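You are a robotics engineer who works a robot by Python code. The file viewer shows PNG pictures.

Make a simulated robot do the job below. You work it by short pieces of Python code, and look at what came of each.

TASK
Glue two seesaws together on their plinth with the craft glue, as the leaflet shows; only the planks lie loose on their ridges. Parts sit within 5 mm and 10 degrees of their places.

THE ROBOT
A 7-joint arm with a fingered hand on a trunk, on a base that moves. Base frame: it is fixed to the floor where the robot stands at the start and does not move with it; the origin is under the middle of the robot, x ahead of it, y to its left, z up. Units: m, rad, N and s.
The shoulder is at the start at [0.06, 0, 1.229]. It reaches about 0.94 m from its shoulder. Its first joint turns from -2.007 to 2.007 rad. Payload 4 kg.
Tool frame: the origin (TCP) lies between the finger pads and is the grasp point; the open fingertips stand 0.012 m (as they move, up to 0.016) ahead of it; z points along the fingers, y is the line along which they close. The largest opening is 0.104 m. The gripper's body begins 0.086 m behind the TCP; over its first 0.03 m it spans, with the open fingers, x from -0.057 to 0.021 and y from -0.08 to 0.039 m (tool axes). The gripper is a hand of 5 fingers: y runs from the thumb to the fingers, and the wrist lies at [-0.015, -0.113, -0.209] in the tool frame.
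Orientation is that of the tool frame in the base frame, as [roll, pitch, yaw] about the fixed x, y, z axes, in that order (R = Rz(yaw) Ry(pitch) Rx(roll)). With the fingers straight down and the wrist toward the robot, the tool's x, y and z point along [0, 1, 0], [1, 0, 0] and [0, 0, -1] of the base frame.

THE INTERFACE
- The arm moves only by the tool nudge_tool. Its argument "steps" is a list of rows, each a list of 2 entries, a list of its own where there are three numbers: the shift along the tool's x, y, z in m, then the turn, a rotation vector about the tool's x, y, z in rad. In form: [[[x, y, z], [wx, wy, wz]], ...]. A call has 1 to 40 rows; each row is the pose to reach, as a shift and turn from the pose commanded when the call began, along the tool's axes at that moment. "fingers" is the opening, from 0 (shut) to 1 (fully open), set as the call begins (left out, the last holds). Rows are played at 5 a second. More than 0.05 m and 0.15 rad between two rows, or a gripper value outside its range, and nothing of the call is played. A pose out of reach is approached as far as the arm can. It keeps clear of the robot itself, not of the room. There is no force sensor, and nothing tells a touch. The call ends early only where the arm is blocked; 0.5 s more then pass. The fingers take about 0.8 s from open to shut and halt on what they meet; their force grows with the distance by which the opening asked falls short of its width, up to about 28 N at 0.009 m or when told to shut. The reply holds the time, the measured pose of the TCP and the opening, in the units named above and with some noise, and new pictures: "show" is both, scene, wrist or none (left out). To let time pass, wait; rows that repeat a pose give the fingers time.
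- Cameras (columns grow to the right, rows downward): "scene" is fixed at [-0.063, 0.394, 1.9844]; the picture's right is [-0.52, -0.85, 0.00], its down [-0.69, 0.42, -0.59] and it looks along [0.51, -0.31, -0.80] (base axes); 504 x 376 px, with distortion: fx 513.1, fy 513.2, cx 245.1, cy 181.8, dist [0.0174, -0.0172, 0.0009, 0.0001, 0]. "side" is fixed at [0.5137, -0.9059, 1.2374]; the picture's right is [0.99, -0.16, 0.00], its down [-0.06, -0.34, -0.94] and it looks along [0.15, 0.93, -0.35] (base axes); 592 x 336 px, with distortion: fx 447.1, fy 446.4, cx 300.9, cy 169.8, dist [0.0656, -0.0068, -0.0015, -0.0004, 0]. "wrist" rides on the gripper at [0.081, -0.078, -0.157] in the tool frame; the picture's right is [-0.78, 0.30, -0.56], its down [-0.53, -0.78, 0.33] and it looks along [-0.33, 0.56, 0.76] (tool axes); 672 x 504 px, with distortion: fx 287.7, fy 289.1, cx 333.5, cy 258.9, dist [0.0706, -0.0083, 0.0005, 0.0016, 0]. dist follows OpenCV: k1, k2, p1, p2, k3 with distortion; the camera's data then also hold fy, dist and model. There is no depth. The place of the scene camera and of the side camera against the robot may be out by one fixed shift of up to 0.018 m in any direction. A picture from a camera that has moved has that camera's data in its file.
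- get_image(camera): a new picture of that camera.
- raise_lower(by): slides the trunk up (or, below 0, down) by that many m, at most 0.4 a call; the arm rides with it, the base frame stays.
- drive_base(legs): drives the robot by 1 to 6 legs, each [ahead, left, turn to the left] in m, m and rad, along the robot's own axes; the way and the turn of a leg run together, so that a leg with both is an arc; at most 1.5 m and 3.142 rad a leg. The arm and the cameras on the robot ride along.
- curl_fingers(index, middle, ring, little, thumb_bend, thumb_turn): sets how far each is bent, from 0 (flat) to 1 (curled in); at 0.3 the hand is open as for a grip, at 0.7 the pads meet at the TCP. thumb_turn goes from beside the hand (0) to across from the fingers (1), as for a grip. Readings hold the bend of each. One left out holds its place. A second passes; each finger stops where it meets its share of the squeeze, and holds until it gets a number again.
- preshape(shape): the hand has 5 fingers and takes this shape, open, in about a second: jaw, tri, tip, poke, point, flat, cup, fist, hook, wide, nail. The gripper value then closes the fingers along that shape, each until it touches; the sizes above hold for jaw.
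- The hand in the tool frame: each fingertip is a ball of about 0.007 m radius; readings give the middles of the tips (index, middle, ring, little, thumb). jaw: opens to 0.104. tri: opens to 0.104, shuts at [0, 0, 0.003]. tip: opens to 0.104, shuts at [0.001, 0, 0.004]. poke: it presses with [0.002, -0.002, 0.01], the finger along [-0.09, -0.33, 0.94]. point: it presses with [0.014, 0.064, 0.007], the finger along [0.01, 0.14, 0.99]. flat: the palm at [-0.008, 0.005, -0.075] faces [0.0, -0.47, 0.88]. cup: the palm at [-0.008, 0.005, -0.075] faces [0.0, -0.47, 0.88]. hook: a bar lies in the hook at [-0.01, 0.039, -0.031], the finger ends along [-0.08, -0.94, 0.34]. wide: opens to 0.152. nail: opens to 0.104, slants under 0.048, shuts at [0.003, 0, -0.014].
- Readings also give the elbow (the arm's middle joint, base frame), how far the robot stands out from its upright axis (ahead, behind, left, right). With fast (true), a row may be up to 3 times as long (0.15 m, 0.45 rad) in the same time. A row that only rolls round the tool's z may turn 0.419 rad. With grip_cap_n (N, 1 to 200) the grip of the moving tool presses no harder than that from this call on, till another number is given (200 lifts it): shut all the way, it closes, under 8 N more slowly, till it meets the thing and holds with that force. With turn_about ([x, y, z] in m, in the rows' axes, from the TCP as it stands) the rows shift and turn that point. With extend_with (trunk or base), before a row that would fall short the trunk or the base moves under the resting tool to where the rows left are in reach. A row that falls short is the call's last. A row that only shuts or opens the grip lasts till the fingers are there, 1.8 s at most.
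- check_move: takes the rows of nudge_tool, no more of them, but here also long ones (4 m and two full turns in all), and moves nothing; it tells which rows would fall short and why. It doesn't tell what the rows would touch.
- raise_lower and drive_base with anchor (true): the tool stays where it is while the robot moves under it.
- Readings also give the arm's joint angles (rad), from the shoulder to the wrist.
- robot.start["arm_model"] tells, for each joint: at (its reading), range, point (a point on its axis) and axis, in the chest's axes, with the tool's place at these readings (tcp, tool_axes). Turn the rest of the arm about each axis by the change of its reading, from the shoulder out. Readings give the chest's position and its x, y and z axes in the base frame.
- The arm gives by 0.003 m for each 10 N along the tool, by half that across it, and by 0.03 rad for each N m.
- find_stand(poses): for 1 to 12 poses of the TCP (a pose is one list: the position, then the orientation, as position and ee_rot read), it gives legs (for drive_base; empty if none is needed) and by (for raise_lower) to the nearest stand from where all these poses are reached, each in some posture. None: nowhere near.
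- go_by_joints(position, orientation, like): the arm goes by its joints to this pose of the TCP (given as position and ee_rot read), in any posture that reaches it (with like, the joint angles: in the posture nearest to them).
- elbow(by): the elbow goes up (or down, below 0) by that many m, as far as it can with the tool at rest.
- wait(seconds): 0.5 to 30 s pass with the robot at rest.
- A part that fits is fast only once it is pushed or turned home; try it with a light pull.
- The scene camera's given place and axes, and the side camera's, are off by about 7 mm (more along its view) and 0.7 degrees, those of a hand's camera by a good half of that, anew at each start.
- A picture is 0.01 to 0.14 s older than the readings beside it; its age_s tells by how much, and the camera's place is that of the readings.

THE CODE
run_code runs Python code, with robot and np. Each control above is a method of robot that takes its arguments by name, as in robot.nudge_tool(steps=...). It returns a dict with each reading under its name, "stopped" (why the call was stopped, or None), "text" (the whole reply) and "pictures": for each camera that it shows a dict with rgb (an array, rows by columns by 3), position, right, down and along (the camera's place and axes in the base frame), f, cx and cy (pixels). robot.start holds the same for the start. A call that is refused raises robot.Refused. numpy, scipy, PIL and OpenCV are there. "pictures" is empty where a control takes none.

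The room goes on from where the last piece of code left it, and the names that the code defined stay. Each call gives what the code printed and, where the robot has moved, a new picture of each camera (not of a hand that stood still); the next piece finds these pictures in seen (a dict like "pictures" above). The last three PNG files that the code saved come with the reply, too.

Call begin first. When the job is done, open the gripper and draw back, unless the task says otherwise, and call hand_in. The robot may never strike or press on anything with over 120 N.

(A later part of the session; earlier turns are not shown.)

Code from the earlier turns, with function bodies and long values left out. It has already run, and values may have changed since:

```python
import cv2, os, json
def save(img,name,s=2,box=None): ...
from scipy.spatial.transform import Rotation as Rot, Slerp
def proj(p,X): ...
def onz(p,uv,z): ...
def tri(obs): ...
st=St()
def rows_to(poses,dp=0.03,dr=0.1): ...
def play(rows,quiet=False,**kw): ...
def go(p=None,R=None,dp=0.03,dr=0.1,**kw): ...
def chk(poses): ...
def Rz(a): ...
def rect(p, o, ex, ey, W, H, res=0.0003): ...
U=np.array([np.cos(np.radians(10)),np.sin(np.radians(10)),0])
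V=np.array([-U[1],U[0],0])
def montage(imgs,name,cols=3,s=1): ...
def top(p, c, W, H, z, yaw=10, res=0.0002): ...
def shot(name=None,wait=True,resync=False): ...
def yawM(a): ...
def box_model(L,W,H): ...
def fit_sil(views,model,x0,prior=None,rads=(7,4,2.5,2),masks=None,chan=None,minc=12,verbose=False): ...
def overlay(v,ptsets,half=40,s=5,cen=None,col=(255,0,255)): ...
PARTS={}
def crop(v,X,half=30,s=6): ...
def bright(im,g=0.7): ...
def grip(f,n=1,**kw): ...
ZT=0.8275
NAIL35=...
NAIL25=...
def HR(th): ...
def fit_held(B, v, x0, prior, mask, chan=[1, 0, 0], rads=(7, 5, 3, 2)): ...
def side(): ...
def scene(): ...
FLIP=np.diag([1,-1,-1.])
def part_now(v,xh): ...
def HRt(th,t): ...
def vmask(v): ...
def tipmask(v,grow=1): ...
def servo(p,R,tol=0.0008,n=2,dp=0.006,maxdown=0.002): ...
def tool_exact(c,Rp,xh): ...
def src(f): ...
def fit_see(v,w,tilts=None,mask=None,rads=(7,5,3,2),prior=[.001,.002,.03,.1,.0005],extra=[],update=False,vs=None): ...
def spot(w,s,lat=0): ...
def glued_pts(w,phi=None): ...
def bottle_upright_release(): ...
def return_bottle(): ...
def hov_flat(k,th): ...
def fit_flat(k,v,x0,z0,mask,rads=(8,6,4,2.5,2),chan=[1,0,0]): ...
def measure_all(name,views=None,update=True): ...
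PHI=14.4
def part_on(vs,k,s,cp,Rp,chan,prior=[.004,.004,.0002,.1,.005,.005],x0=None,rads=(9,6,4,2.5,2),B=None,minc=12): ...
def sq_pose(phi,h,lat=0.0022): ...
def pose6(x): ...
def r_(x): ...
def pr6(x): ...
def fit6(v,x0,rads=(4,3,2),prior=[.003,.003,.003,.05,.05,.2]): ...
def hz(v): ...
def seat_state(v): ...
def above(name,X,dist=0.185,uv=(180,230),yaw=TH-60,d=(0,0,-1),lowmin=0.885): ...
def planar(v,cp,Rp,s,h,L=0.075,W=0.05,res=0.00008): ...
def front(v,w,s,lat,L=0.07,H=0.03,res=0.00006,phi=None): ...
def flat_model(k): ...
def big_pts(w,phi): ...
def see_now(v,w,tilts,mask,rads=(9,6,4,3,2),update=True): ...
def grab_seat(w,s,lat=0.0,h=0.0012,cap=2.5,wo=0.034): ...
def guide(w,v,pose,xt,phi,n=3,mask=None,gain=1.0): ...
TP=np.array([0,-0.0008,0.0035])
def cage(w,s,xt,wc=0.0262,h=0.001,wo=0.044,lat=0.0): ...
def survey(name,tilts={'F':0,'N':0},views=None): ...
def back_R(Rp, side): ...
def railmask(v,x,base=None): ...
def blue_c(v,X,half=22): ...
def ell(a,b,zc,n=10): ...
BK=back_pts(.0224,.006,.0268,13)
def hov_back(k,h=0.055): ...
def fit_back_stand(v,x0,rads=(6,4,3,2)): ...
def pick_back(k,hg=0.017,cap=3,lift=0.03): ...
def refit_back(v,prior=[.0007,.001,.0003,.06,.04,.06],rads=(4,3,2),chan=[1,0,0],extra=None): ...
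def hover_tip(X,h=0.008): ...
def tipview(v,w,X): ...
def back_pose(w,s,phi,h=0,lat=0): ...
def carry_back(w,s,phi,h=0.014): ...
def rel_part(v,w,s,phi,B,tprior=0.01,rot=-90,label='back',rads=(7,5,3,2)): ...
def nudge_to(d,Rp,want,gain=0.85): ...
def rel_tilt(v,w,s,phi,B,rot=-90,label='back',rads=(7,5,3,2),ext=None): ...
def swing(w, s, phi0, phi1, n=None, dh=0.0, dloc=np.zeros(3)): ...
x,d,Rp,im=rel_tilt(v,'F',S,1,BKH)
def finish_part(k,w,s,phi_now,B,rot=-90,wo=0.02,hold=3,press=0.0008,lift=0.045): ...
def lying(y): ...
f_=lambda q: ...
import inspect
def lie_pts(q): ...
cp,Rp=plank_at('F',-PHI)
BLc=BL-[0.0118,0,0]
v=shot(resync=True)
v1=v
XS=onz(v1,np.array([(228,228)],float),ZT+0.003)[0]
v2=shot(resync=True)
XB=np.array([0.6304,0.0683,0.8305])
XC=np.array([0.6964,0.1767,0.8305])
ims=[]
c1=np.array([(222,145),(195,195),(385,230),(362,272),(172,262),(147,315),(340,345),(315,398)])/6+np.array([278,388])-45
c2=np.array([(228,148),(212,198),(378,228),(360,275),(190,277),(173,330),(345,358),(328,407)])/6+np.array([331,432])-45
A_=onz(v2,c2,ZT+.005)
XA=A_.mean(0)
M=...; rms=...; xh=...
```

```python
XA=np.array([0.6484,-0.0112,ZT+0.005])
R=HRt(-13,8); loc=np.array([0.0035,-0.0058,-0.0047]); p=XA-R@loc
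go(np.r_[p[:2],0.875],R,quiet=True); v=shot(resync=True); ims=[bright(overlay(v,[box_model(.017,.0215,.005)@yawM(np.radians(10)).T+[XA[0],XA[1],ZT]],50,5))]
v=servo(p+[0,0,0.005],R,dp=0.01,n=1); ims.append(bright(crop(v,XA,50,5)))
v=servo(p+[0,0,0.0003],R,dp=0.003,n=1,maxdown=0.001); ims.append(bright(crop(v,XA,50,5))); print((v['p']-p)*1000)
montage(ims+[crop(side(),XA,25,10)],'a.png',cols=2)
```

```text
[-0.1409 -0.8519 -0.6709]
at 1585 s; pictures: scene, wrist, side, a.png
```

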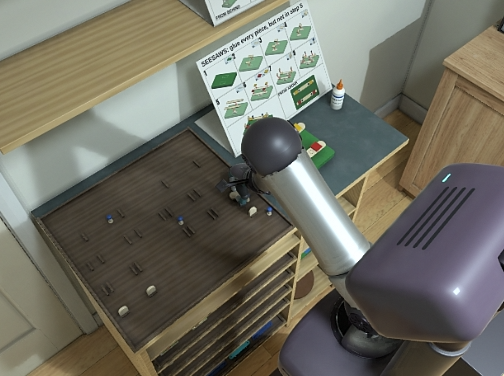

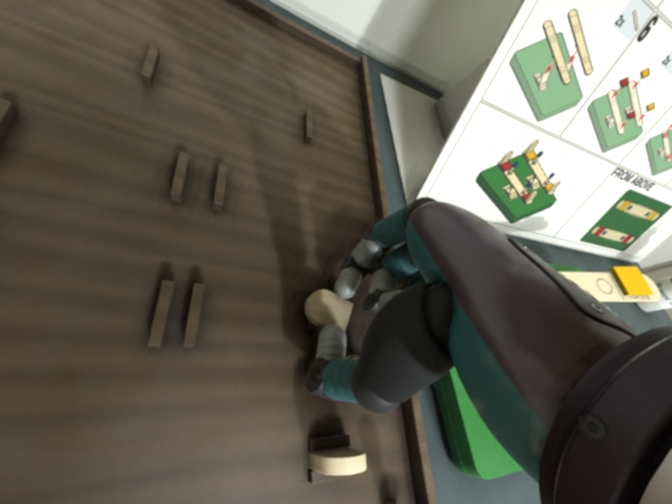

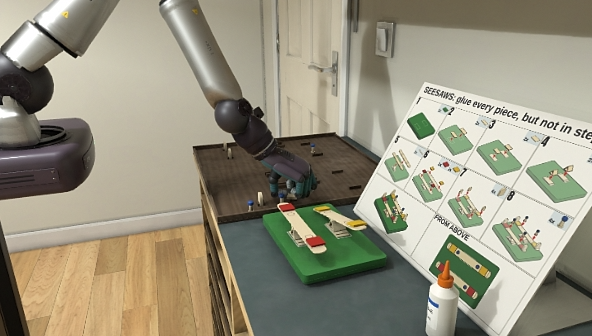

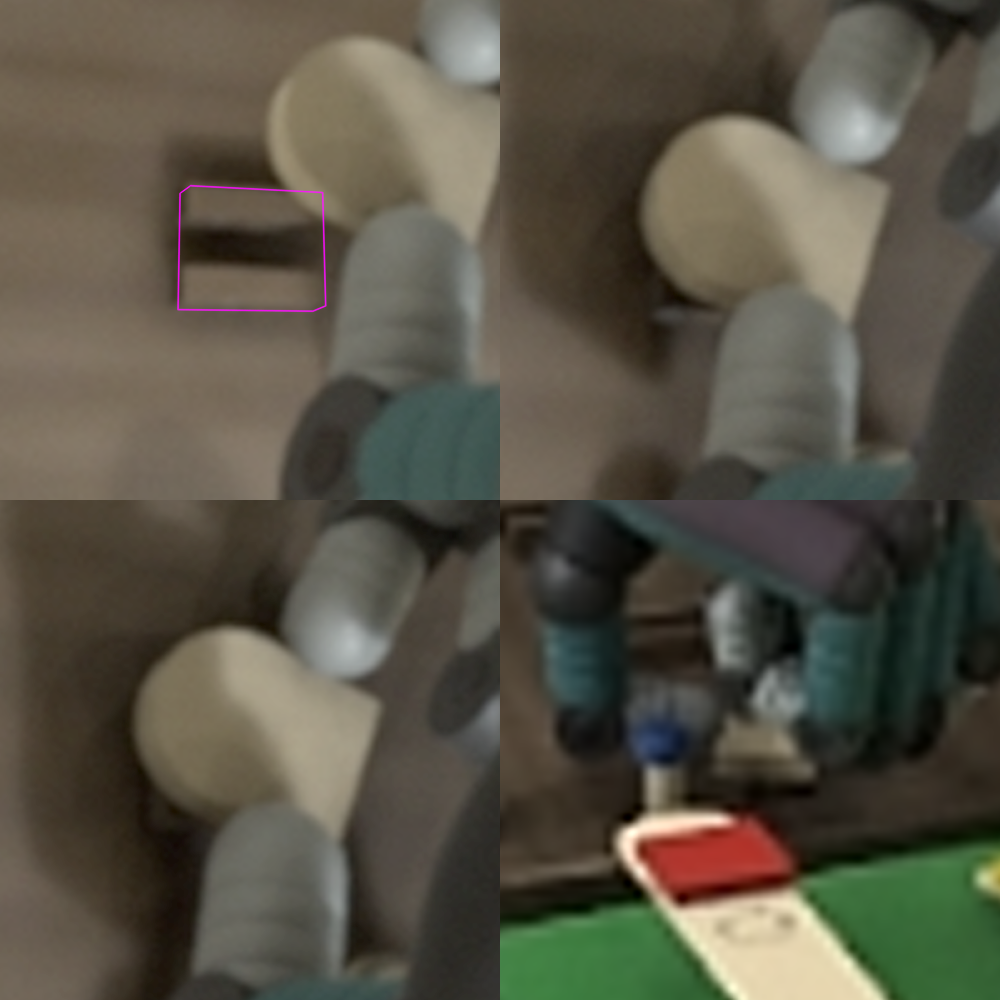

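```python
grip(0.031/0.104); v=shot(wait=False); ims=[bright(crop(v,XA,50,5))]
go(st.p+[0,0,0.012],dp=0.004,quiet=True); go(st.p+[0,0,0.04],dp=0.015,quiet=True); va=shot(resync=True)
q0=np.array([*(XA[:2]-0.0118*HR(-13)[:2,0]),np.radians(77),0,XA[2],0])
q,rms=fit_sil([va],lie_pts,q0,prior=[.004,.004,.2,.01,.0002,.01],masks=[NAIL35],chan=[1,0,0],rads=(7,5,3,2)); print(q,np.degrees(q[[2,3,5]]),rms)
ims.append(bright(overlay(va,[lie_pts(q)],50,5)))
go(st.p+[0,0,0.02],quiet=True); r=robot.preshape(shape='tip'); st.last=r; grip(0.036/0.104)
montage(ims,'a.png',cols=2)
```

```text
[ 0.6467 -0.0232  1.306  -0.0011  0.8325  0.0004] [74.8277 -0.0624  0.0243] [(64, 0.33)]
at 1593 s; pictures: scene, wrist, side, a.png
```

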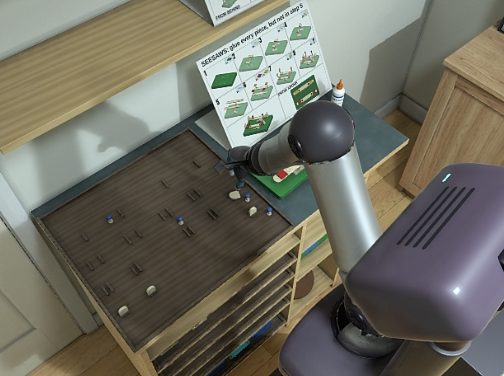

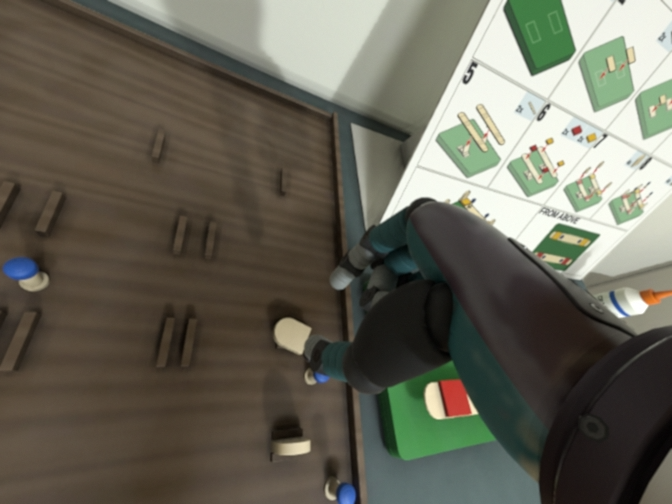

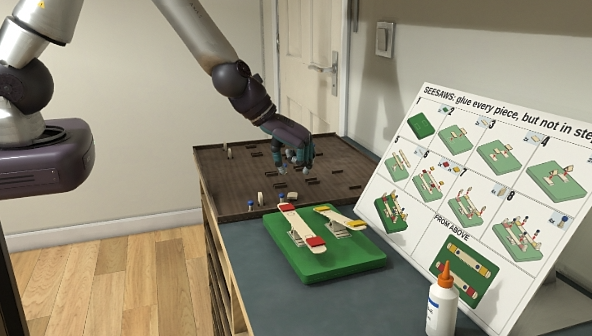

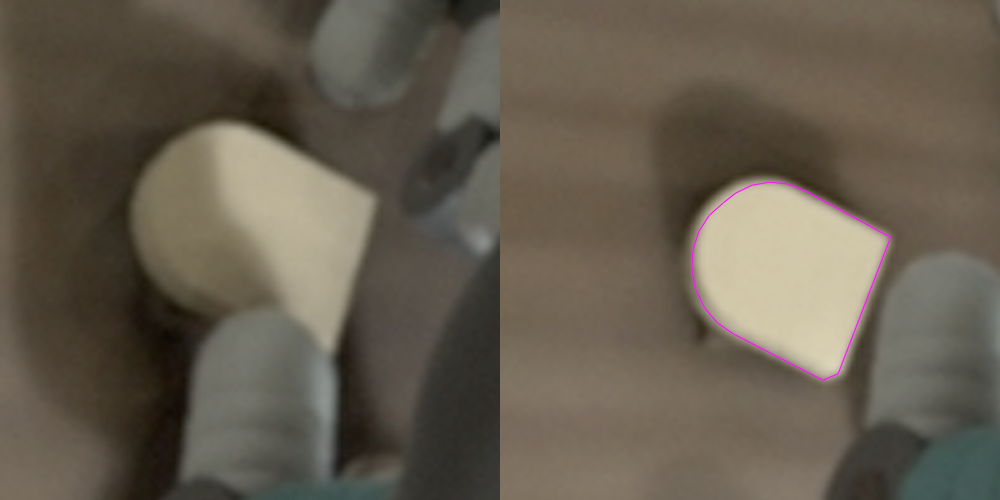

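```python
TPK=-52
th=np.degrees(q[2])-90; R=HRt(th,TPK); a=np.array([np.cos(q[2]),np.sin(q[2]),0])
G=np.r_[q[:2],ZT+0.0083]+0.0125*a; p=G-R@TP
path=[(p+[0,0,0.06],R),(p+[0,0,0.025],R)]; print(chk(path+[(p,R)]))
play(rows_to(path,0.02,0.12),quiet=True); v=shot(resync=True); print(v['tips'][[0,4]])
q2,rms=fit_sil([v],lie_pts,q,prior=[.003,.003,.05,.01,.0005,.01],masks=[tipmask(v)],chan=[1,0,0],rads=(6,4,3,2)); print((q2-q)*1000,rms)
montage([bright(overlay(v,[lie_pts(q2)],50,6)),crop(side(),XA+0.05*V,60,5)],'a.png',cols=2)
```

```text
every row is in reach
fingertips at the last pose, as now bent (base frame): [[0.675, -0.018, 0.835], [0.656, 0.023, 0.873], [0.652, 0.02, 0.891], [0.651, 0.019, 0.905], [0.626, -0.004, 0.836]]
[[-0.0002  0.0249  0.0037]
 [-0.0006 -0.0255  0.0028]]
[-0.2734  0.5738 18.1561 35.1164  0.0532 -0.257 ] [(56, 0.09)]
at 1596 s; pictures: scene, wrist, side, a.png
```

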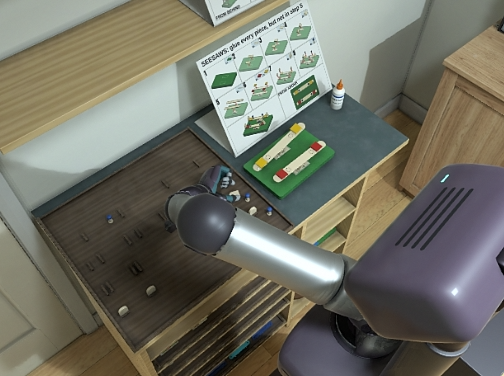

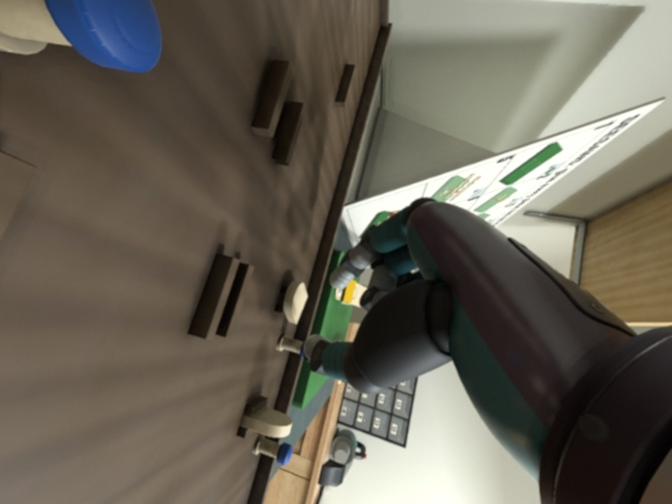

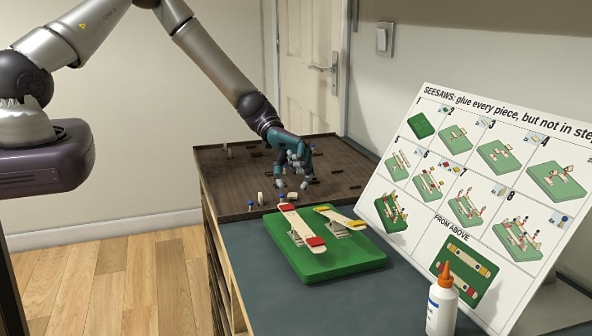

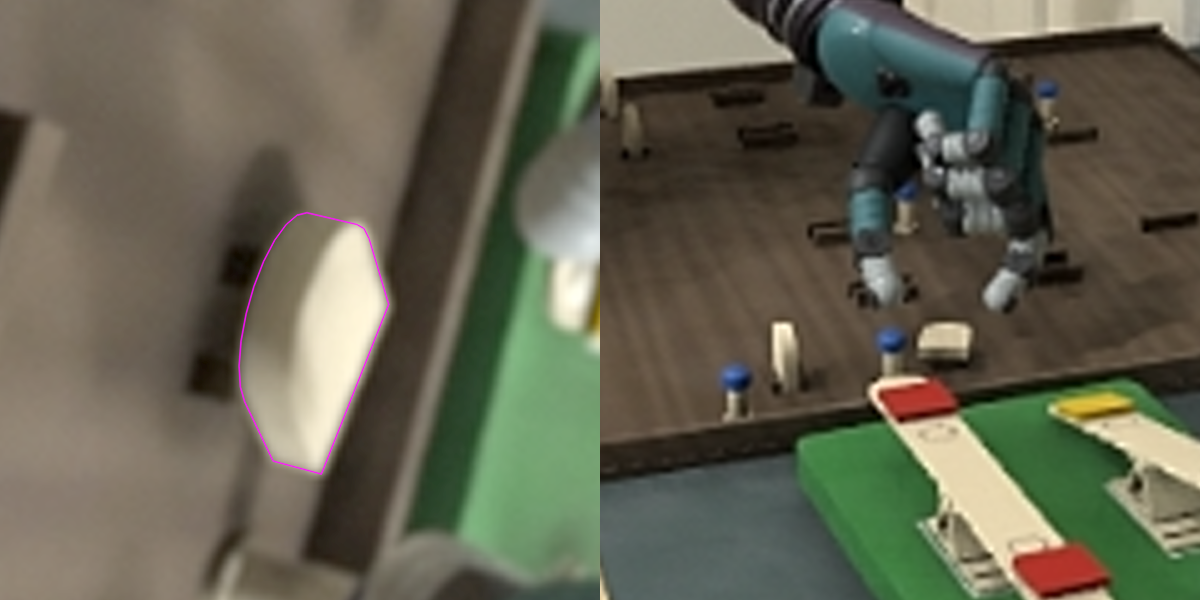

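```python
q=q2; a=np.array([np.cos(q[2]),np.sin(q[2]),0]); G=np.r_[q[:2],ZT+0.0084]+0.0125*a; R=HRt(np.degrees(q[2])-90,TPK); p=G-R@TP
go(p+[0,0,0.007],R,dp=0.007,quiet=True); v=shot(wait=False); err=v['p']-st.p; print(err*1000)
go(p-0.6*err,R,dp=0.004,quiet=True); v=shot(wait=False)
tw=lambda v: v['p']+v['tips'][[0,4]]@v['R'].T
print('tips z',(tw(v)[:,2]-ZT)*1000)
q2,rms=fit_sil([v],lie_pts,q,prior=[.002,.002,.03,.01,.001,.01],masks=[tipmask(v)],chan=[1,0,0],rads=(6,4,3,2)); print((q2-q)*1000,rms)
print('tips rel',np.round((tw(v)-[q2[0],q2[1],q2[4]])@Rz(np.degrees(q2[2]))*1000,1))
montage([bright(overlay(v,[lie_pts(q2)],50,6)),crop(side(),XA,30,10)],'a.png',cols=2)
```

```text
[ 1.7515  0.2063 -0.3503]
tips z [8.7381 9.7   ]
[-0.1636  0.205   0.3372 -0.9822 -0.1257 -0.1649] [(54, 0.07)]
tips rel [[ 12.4 -26.4   3.8]
 [ 13.2  24.    4.7]]
at 1598 s; pictures: scene, wrist, side, a.png
```

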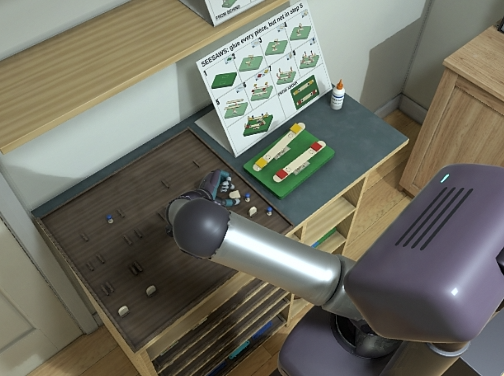

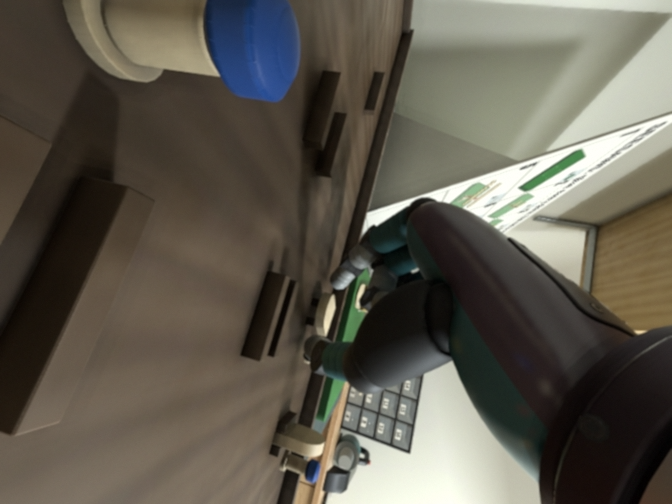

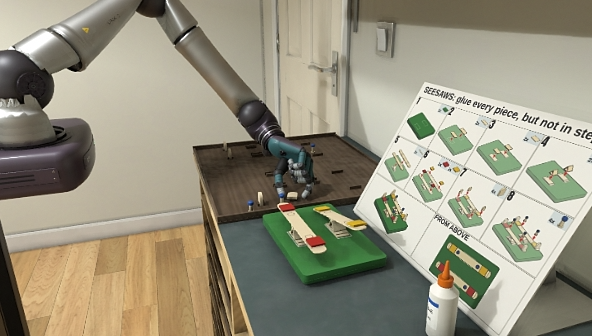

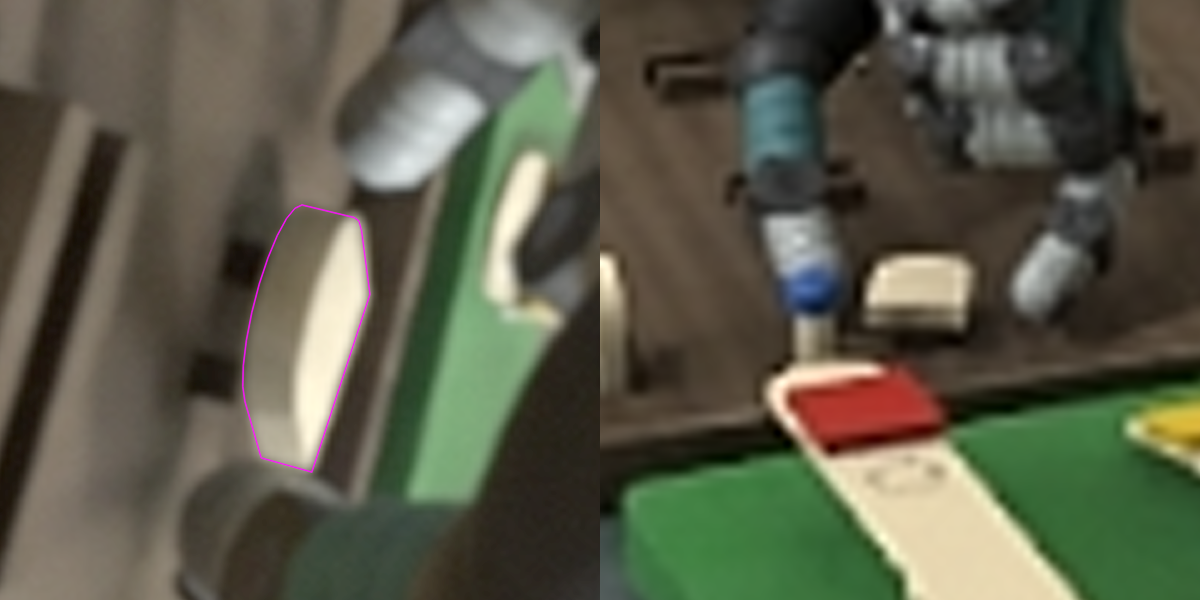

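```python
VH=v
b=Rz(np.degrees(q2[2]))[:,1]
go(st.p+[0,0,-0.0014]+0.001*b,quiet=True); v=shot(wait=False); print('tips z',(tw(v)[:,2]-ZT)*1000)
r=grip(0,grip_cap_n=3); v=shot(wait=False); print(r['gripper_width'],'tips z',(tw(v)[:,2]-ZT)*1000,v['tips'][[0,4]])
q3,rms=fit_sil([v],lie_pts,q2,prior=[.002,.002,.05,.05,.001,.05],masks=[tipmask(v)],chan=[1,0,0],rads=(5,3,2)); print((q3-q2)*1000,rms)
print('tips rel',np.round((tw(v)-[q3[0],q3[1],q3[4]])@Rz(np.degrees(q3[2]))*1000,1)); ims=[bright(overlay(v,[lie_pts(q3)],50,6))]
# in-hand pose of the standing model (BK: x thickness, y width, z up)
Rl=Rz(np.degrees(q3[2]))@Rot.from_euler('y',q3[3]).as_matrix()@Rot.from_euler('x',q3[5]).as_matrix()
cb=np.array([q3[0],q3[1],q3[4]])+0.003*Rl[:,2]; Rb=np.c_[-Rl[:,2],Rl[:,1],Rl[:,0]]
xh=np.r_[v['R'].T@(cb-v['p']),Rot.from_matrix(v['R'].T@Rb@FLIP.T).as_rotvec()]; print(xh[:3]*1000,np.degrees(xh[3:]))
go(st.p+[0,0,0.03],dp=0.006,quiet=True); v=shot(resync=True); print(st.last['gripper_width'])
xh,rms,M=fit_held(BK,v,xh,[.001,.001,.001,.04,.06,.04],tipmask(v,0),chan=[1,0,0],rads=(4,3,2)); print(xh[:3]*1000,np.degrees(xh[3:]),rms); st.xh=xh
montage(ims+[bright(overlay(v,[M],50,6)),crop(side(),XA+[0,0,.02],30,10)],'a.png',cols=3)
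```

```text
tips z [7.833  8.7851]
0.0172 tips z [7.5659 8.7169] [[-0.0003  0.0151  0.0041]
 [-0.0006 -0.0176  0.0027]]
[-0.8364 -0.2563 19.7092  5.0286  1.2759 -5.8007] [(29, 0.22)]
tips rel [[ 12.1 -17.8   1.3]
 [ 13.8  14.9   2.5]]
[-9.1981 -2.4002 12.8979] [ -1.5484 -40.0143  -0.0383]
0.0168
[-8.7456 -2.5461 13.0679] [ -2.1666 -41.4805  -0.5206] [(31, 0.24)]
at 1602 s; pictures: scene, wrist, side, a.png
```

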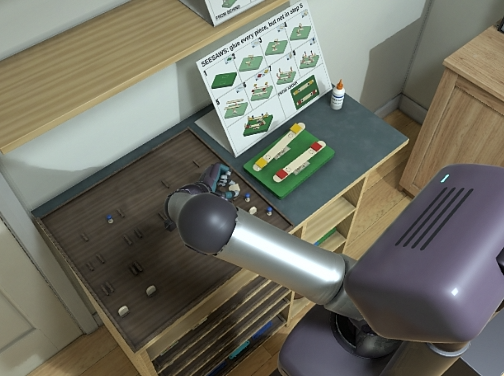

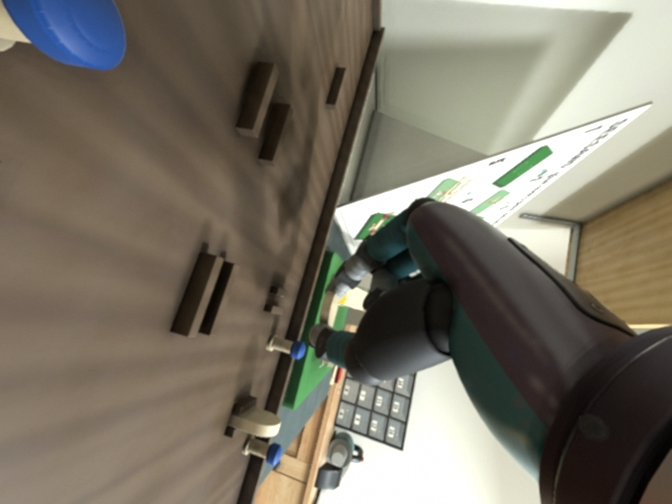

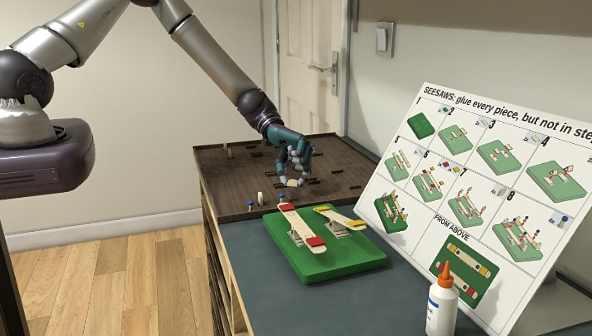

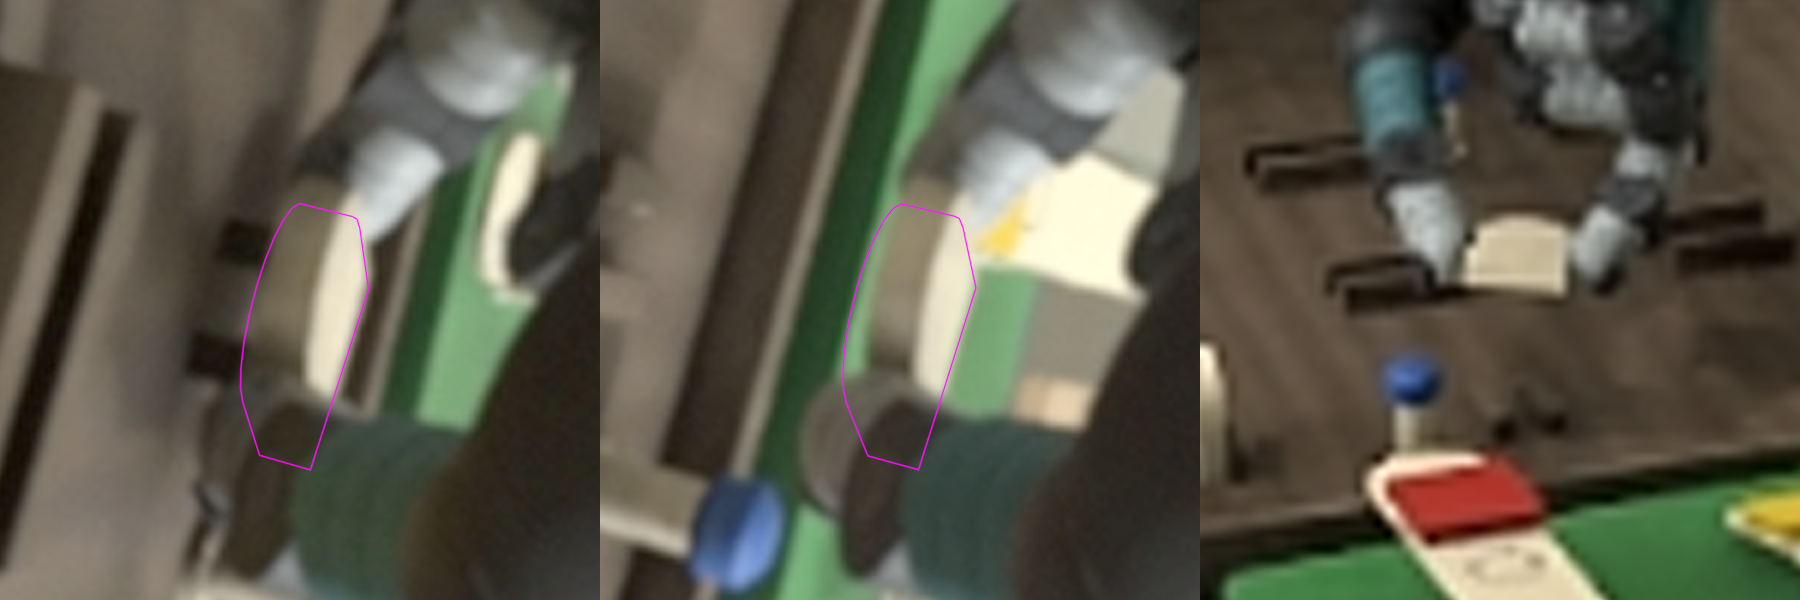

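```python
uv_=lambda u,v_,z=ZT: u*U+v_*V+np.array([0,0,z])
SP=uv_(0.565,0.0)
R=HRt(10,38); p=SP+[0,0,0.013]-R@TP
path=[(st.p+[0,0,0.03],st.R),(p+[0,0,0.06],R),(p+[0,0,0.03],R)]; print(chk(path+[(p,R)]))
play(rows_to(path,0.02,0.12),quiet=True); v=shot(resync=True); print(v['tips'][[0,4]])
best=[]
for pit in (-45,-40,-35,-28,-20):
    a_=np.radians(pit); x0=np.array([0.013*np.sin(a_),-0.0012,0.0035+0.013*np.cos(a_),0,a_,0])
    xh,rms,M=fit_held(BK,v,x0,[.0015,.001,.0015,.04,.1,.04],tipmask(v,0),chan=[1,0,0],rads=(6,4,3,2)); print(np.round(xh[:3]*1000,1),np.degrees(xh[3:]).round(1),rms); best.append(bright(overlay(v,[M],35,7)))
montage(best+[crop(side(),v['p'],25,10)],'a.png',cols=3)
```

```text
every row is in reach
fingertips at the last pose, as now bent (base frame): [[0.572, 0.101, 0.841], [0.562, 0.057, 0.881], [0.562, 0.039, 0.876], [0.562, 0.026, 0.874], [0.54, 0.094, 0.842]]
[[ 0.0009  0.0143  0.0042]
 [-0.0006 -0.0176  0.0027]]
[-8.2 -0.8 12.8] [  0.9 -38.9  -1.4] [(29, 0.08)]
[-4.3 -1.2 13.9] [  0.3 -30.2  -7. ] [(30, 0.14)]
[-4.7 -1.2 14.6] [  0.3 -30.3  -7.1] [(30, 0.14)]
[-5.1 -1.2 15.3] [  0.3 -30.4  -7.3] [(30, 0.15)]
[-5.  -1.2 15.4] [  0.2 -30.1  -7.3] [(31, 0.15)]
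at 1608 s; pictures: scene, wrist, side, a.png
```

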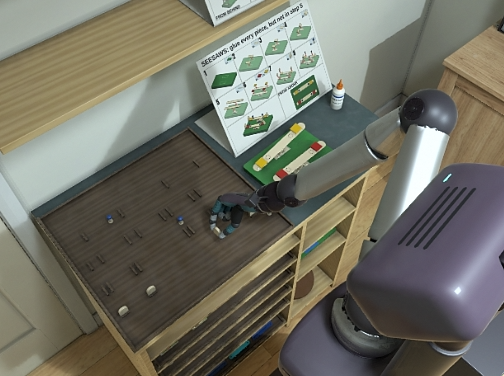

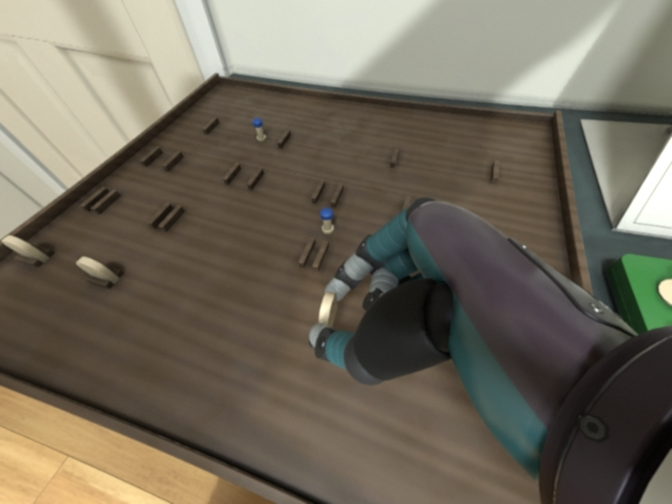

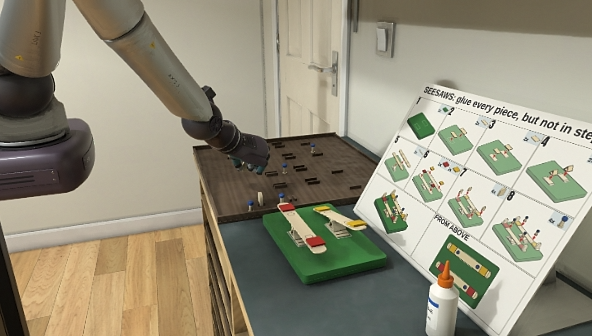

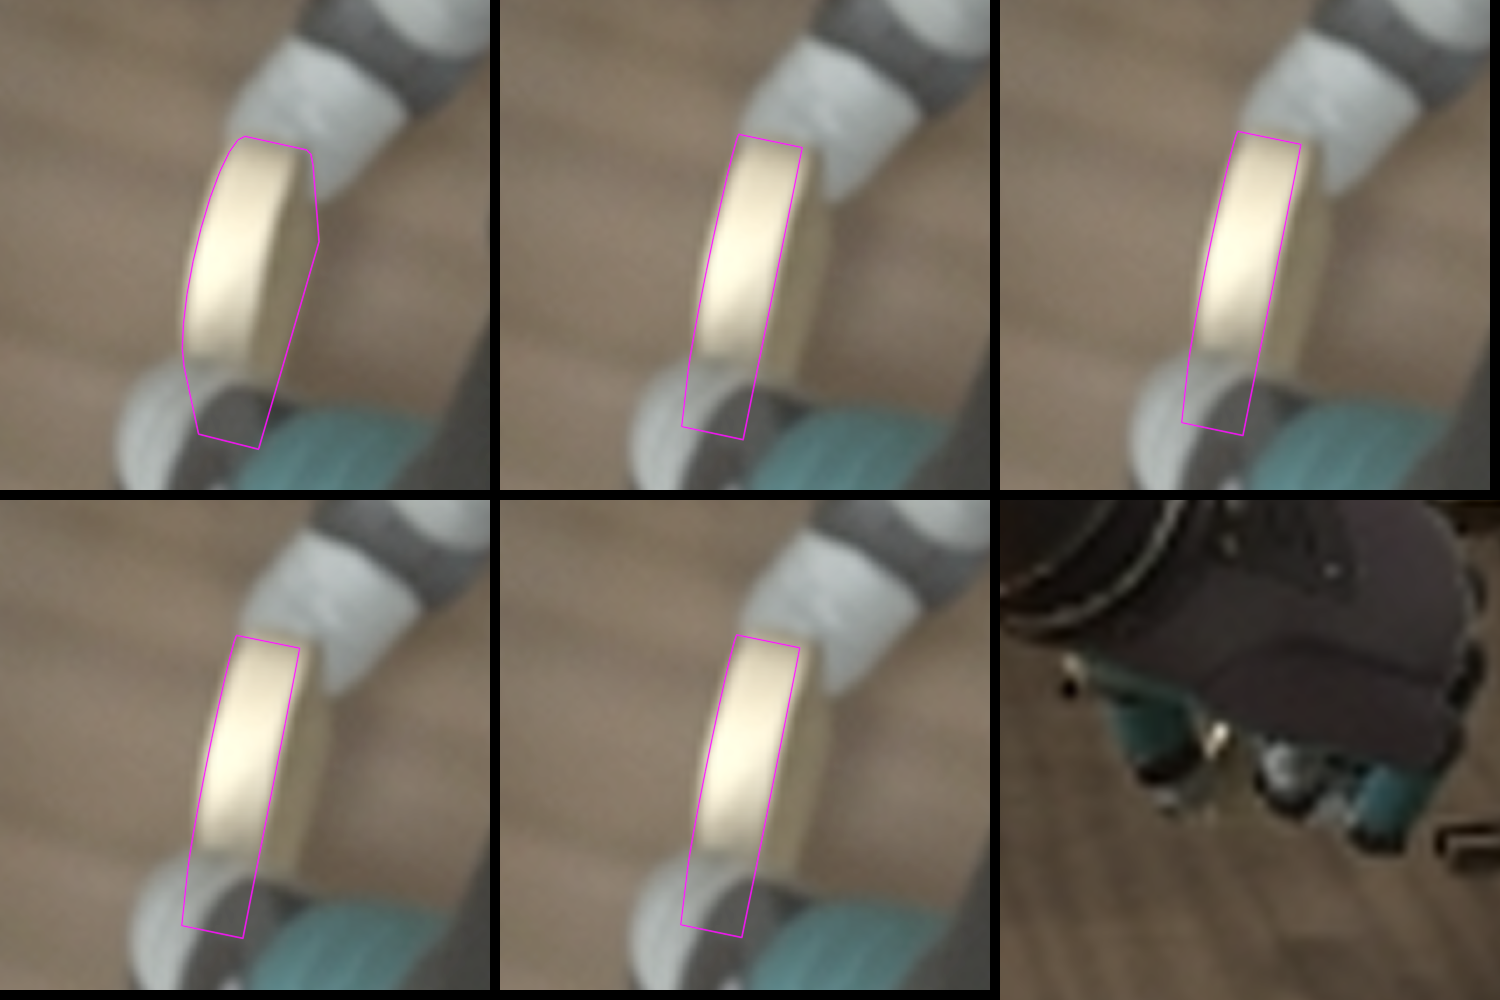

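```python
a_=np.radians(-45); x0=np.array([-0.0082,-0.0008,0.0128,0.015,np.radians(-38.9),-0.02])
xh,rms,M=fit_held(BK,v,x0,[.001,.001,.0005,.03,.05,.03],tipmask(v,0),chan=[1,0,0],rads=(3,2)); print(np.round(xh[:3]*1000,1),np.degrees(xh[3:]).round(1),rms); st.xh=xh
SP=uv_(0.55,0.015)
pt,Rt=tool_exact(SP,Rz(100),xh); print(np.round(Rt,2),np.round(st.R,2))
assert np.linalg.norm(Rot.from_matrix(Rt.T@st.R).as_rotvec())<0.15
go(pt+[0,0,0.02],Rt,quiet=True); v=servo(pt+[0,0,0.005],Rt,dp=0.005,n=1); err=v['p']-st.p
c,Rq=part_now(v,xh); print((c-SP)*1000,np.degrees(Rot.from_matrix(Rz(-100)@Rq).as_rotvec()))
go(pt-[0,0,0.001]-err*[0,0,0.8],Rt,dp=0.002,quiet=True); v=shot(); c,Rq=part_now(v,xh); print((c-SP)*1000,np.degrees(Rot.from_matrix(Rz(-100)@Rq).as_rotvec()),(v['p']-st.p)*1000)
x2,rms,M=fit_held(BK,v,xh,[.001,.001,.0005,.03,.05,.03],tipmask(v,0),chan=[1,0,0],rads=(3,2)); print(np.round(x2[:3]*1000,1),np.degrees(x2[3:]).round(1),rms)
montage([bright(overlay(v,[M],35,8)),crop(side(),v['p'],28,10),crop(scene(),v['p'],28,10)],'a.png',cols=3)
```

```text
[-8.1 -0.6 12.8] [  1.1 -38.9  -1.2] [(30, 0.08)]
[[-0.12  0.99 -0.08]
 [ 0.77  0.15  0.62]
 [ 0.63  0.01 -0.78]] [[-0.14  0.98 -0.11]
 [ 0.78  0.18  0.61]
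 [ 0.62 -0.   -0.79]]
[0.2991 0.5793 5.206 ] [0.0601 0.1225 0.2153]
[ 1.1042 -0.3066 -0.3464] [0.0075 0.0394 0.2365] [ 1.111  -0.2933  1.3618]
[-6.9 -0.7 12.9] [  1.1 -37.1  -4.7] [(31, 0.18)]
at 1612 s; pictures: scene, wrist, side, a.png
```

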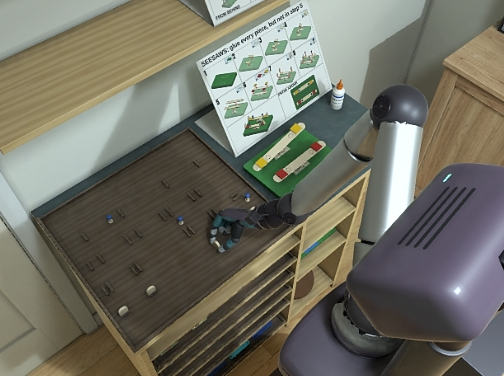

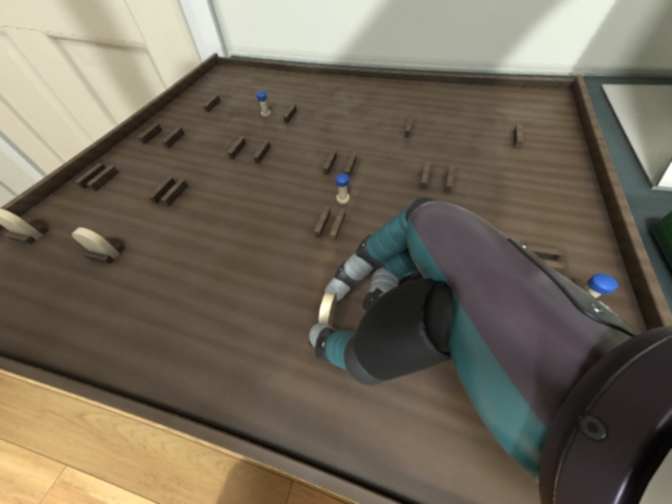

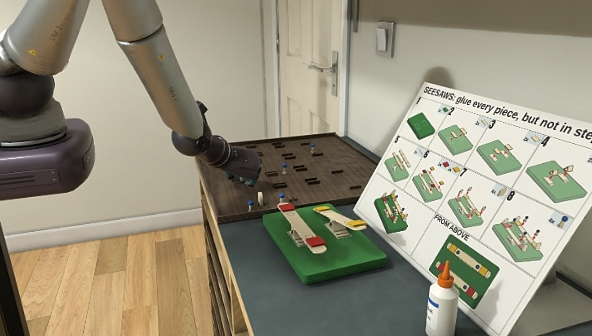

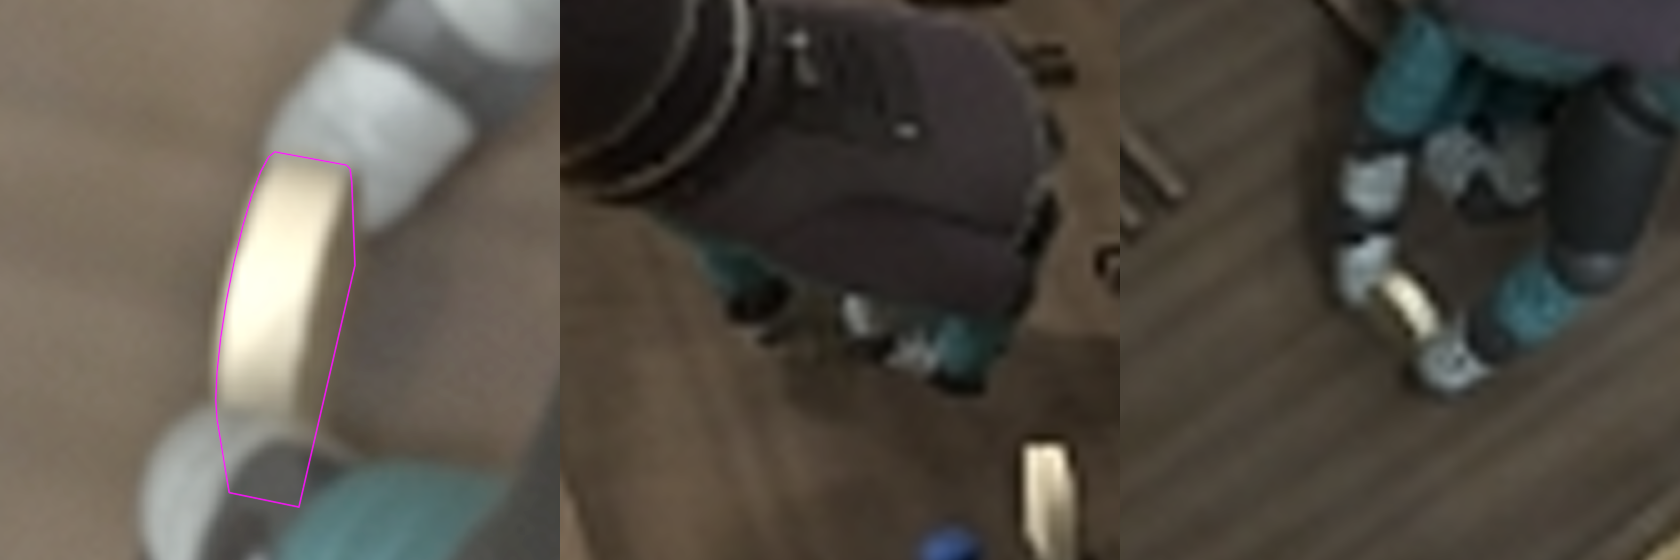

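```python
go(st.p-[0,0,0.0004],quiet=True)
grip(0.032/0.104); v=shot(); ims=[bright(crop(v,v['p'],35,8))]
go(st.p+[0,0,0.02],dp=0.006,quiet=True); go(st.p+[0,0,0.03],dp=0.015,quiet=True); v=shot(resync=True); ims.append(bright(crop(v,SP+[0,0,.012],35,8)))
montage(ims+[crop(scene(),SP,28,10)],'a.png',cols=3)
```

```text
at 1617 s; pictures: scene, wrist, side, a.png
```

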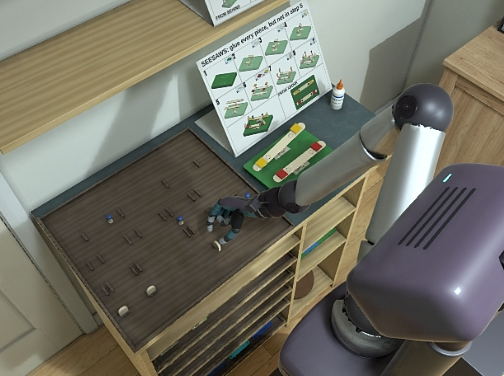

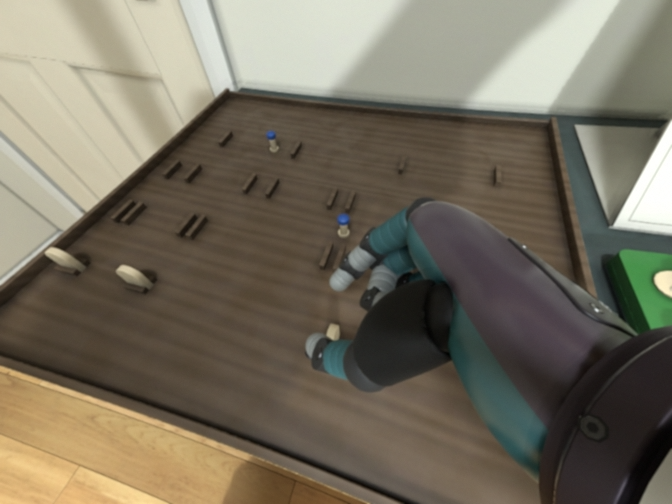

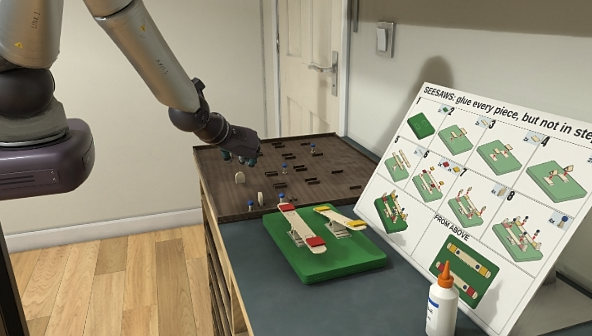

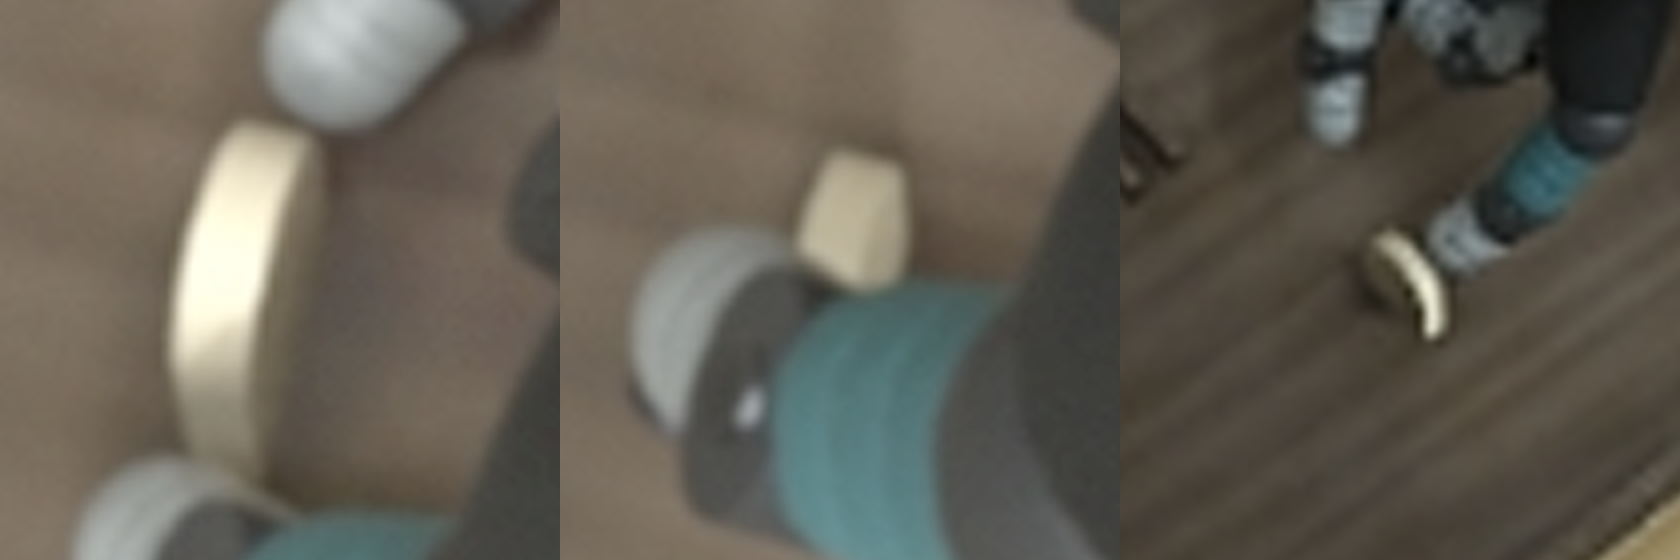

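```python
PARTS['kD'][:3]=[SP[0],SP[1],np.radians(-80)]
go(st.p+[0,0,0.05],quiet=True); go(np.array([0.60,0.0,0.95]),HR(0),dp=0.03,dr=0.13,quiet=True,fingers=0.024/0.104)
v=above('drop1',spot('F',0.075),dist=0.17); v['mask']=tipmask(v)
x,(cp,Rp)=fit_see(v,'F',tilts=(-PHI,),mask=tipmask(v),extra=big_pts('F',-PHI),prior=[.002,.002,.03,.02,.0004],update=False)
im=planar(v,cp,Rp,0.075,0,L=0.07,W=0.05,res=0.00007)
for s_ in range(40,111,5):
    xx=int((0.11-s_/1000)/0.00007); cv2.line(im,(xx,0),(xx,15 if s_%10 else 30),(255,0,255),1)
cv2.line(im,(0,357),(1000,357),(255,0,255),1)
save(im,'a.png',1)
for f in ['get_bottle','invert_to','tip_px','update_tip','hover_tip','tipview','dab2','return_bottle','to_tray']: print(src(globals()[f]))
```

```text
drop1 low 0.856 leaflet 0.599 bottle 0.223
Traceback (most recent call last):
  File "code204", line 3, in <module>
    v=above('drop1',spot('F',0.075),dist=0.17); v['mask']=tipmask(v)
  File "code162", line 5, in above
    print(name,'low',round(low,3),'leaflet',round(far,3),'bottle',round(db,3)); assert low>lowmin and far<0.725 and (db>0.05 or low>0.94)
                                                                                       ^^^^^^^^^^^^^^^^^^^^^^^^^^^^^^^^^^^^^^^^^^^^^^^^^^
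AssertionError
at 1619 s; pictures: scene, wrist, side
```

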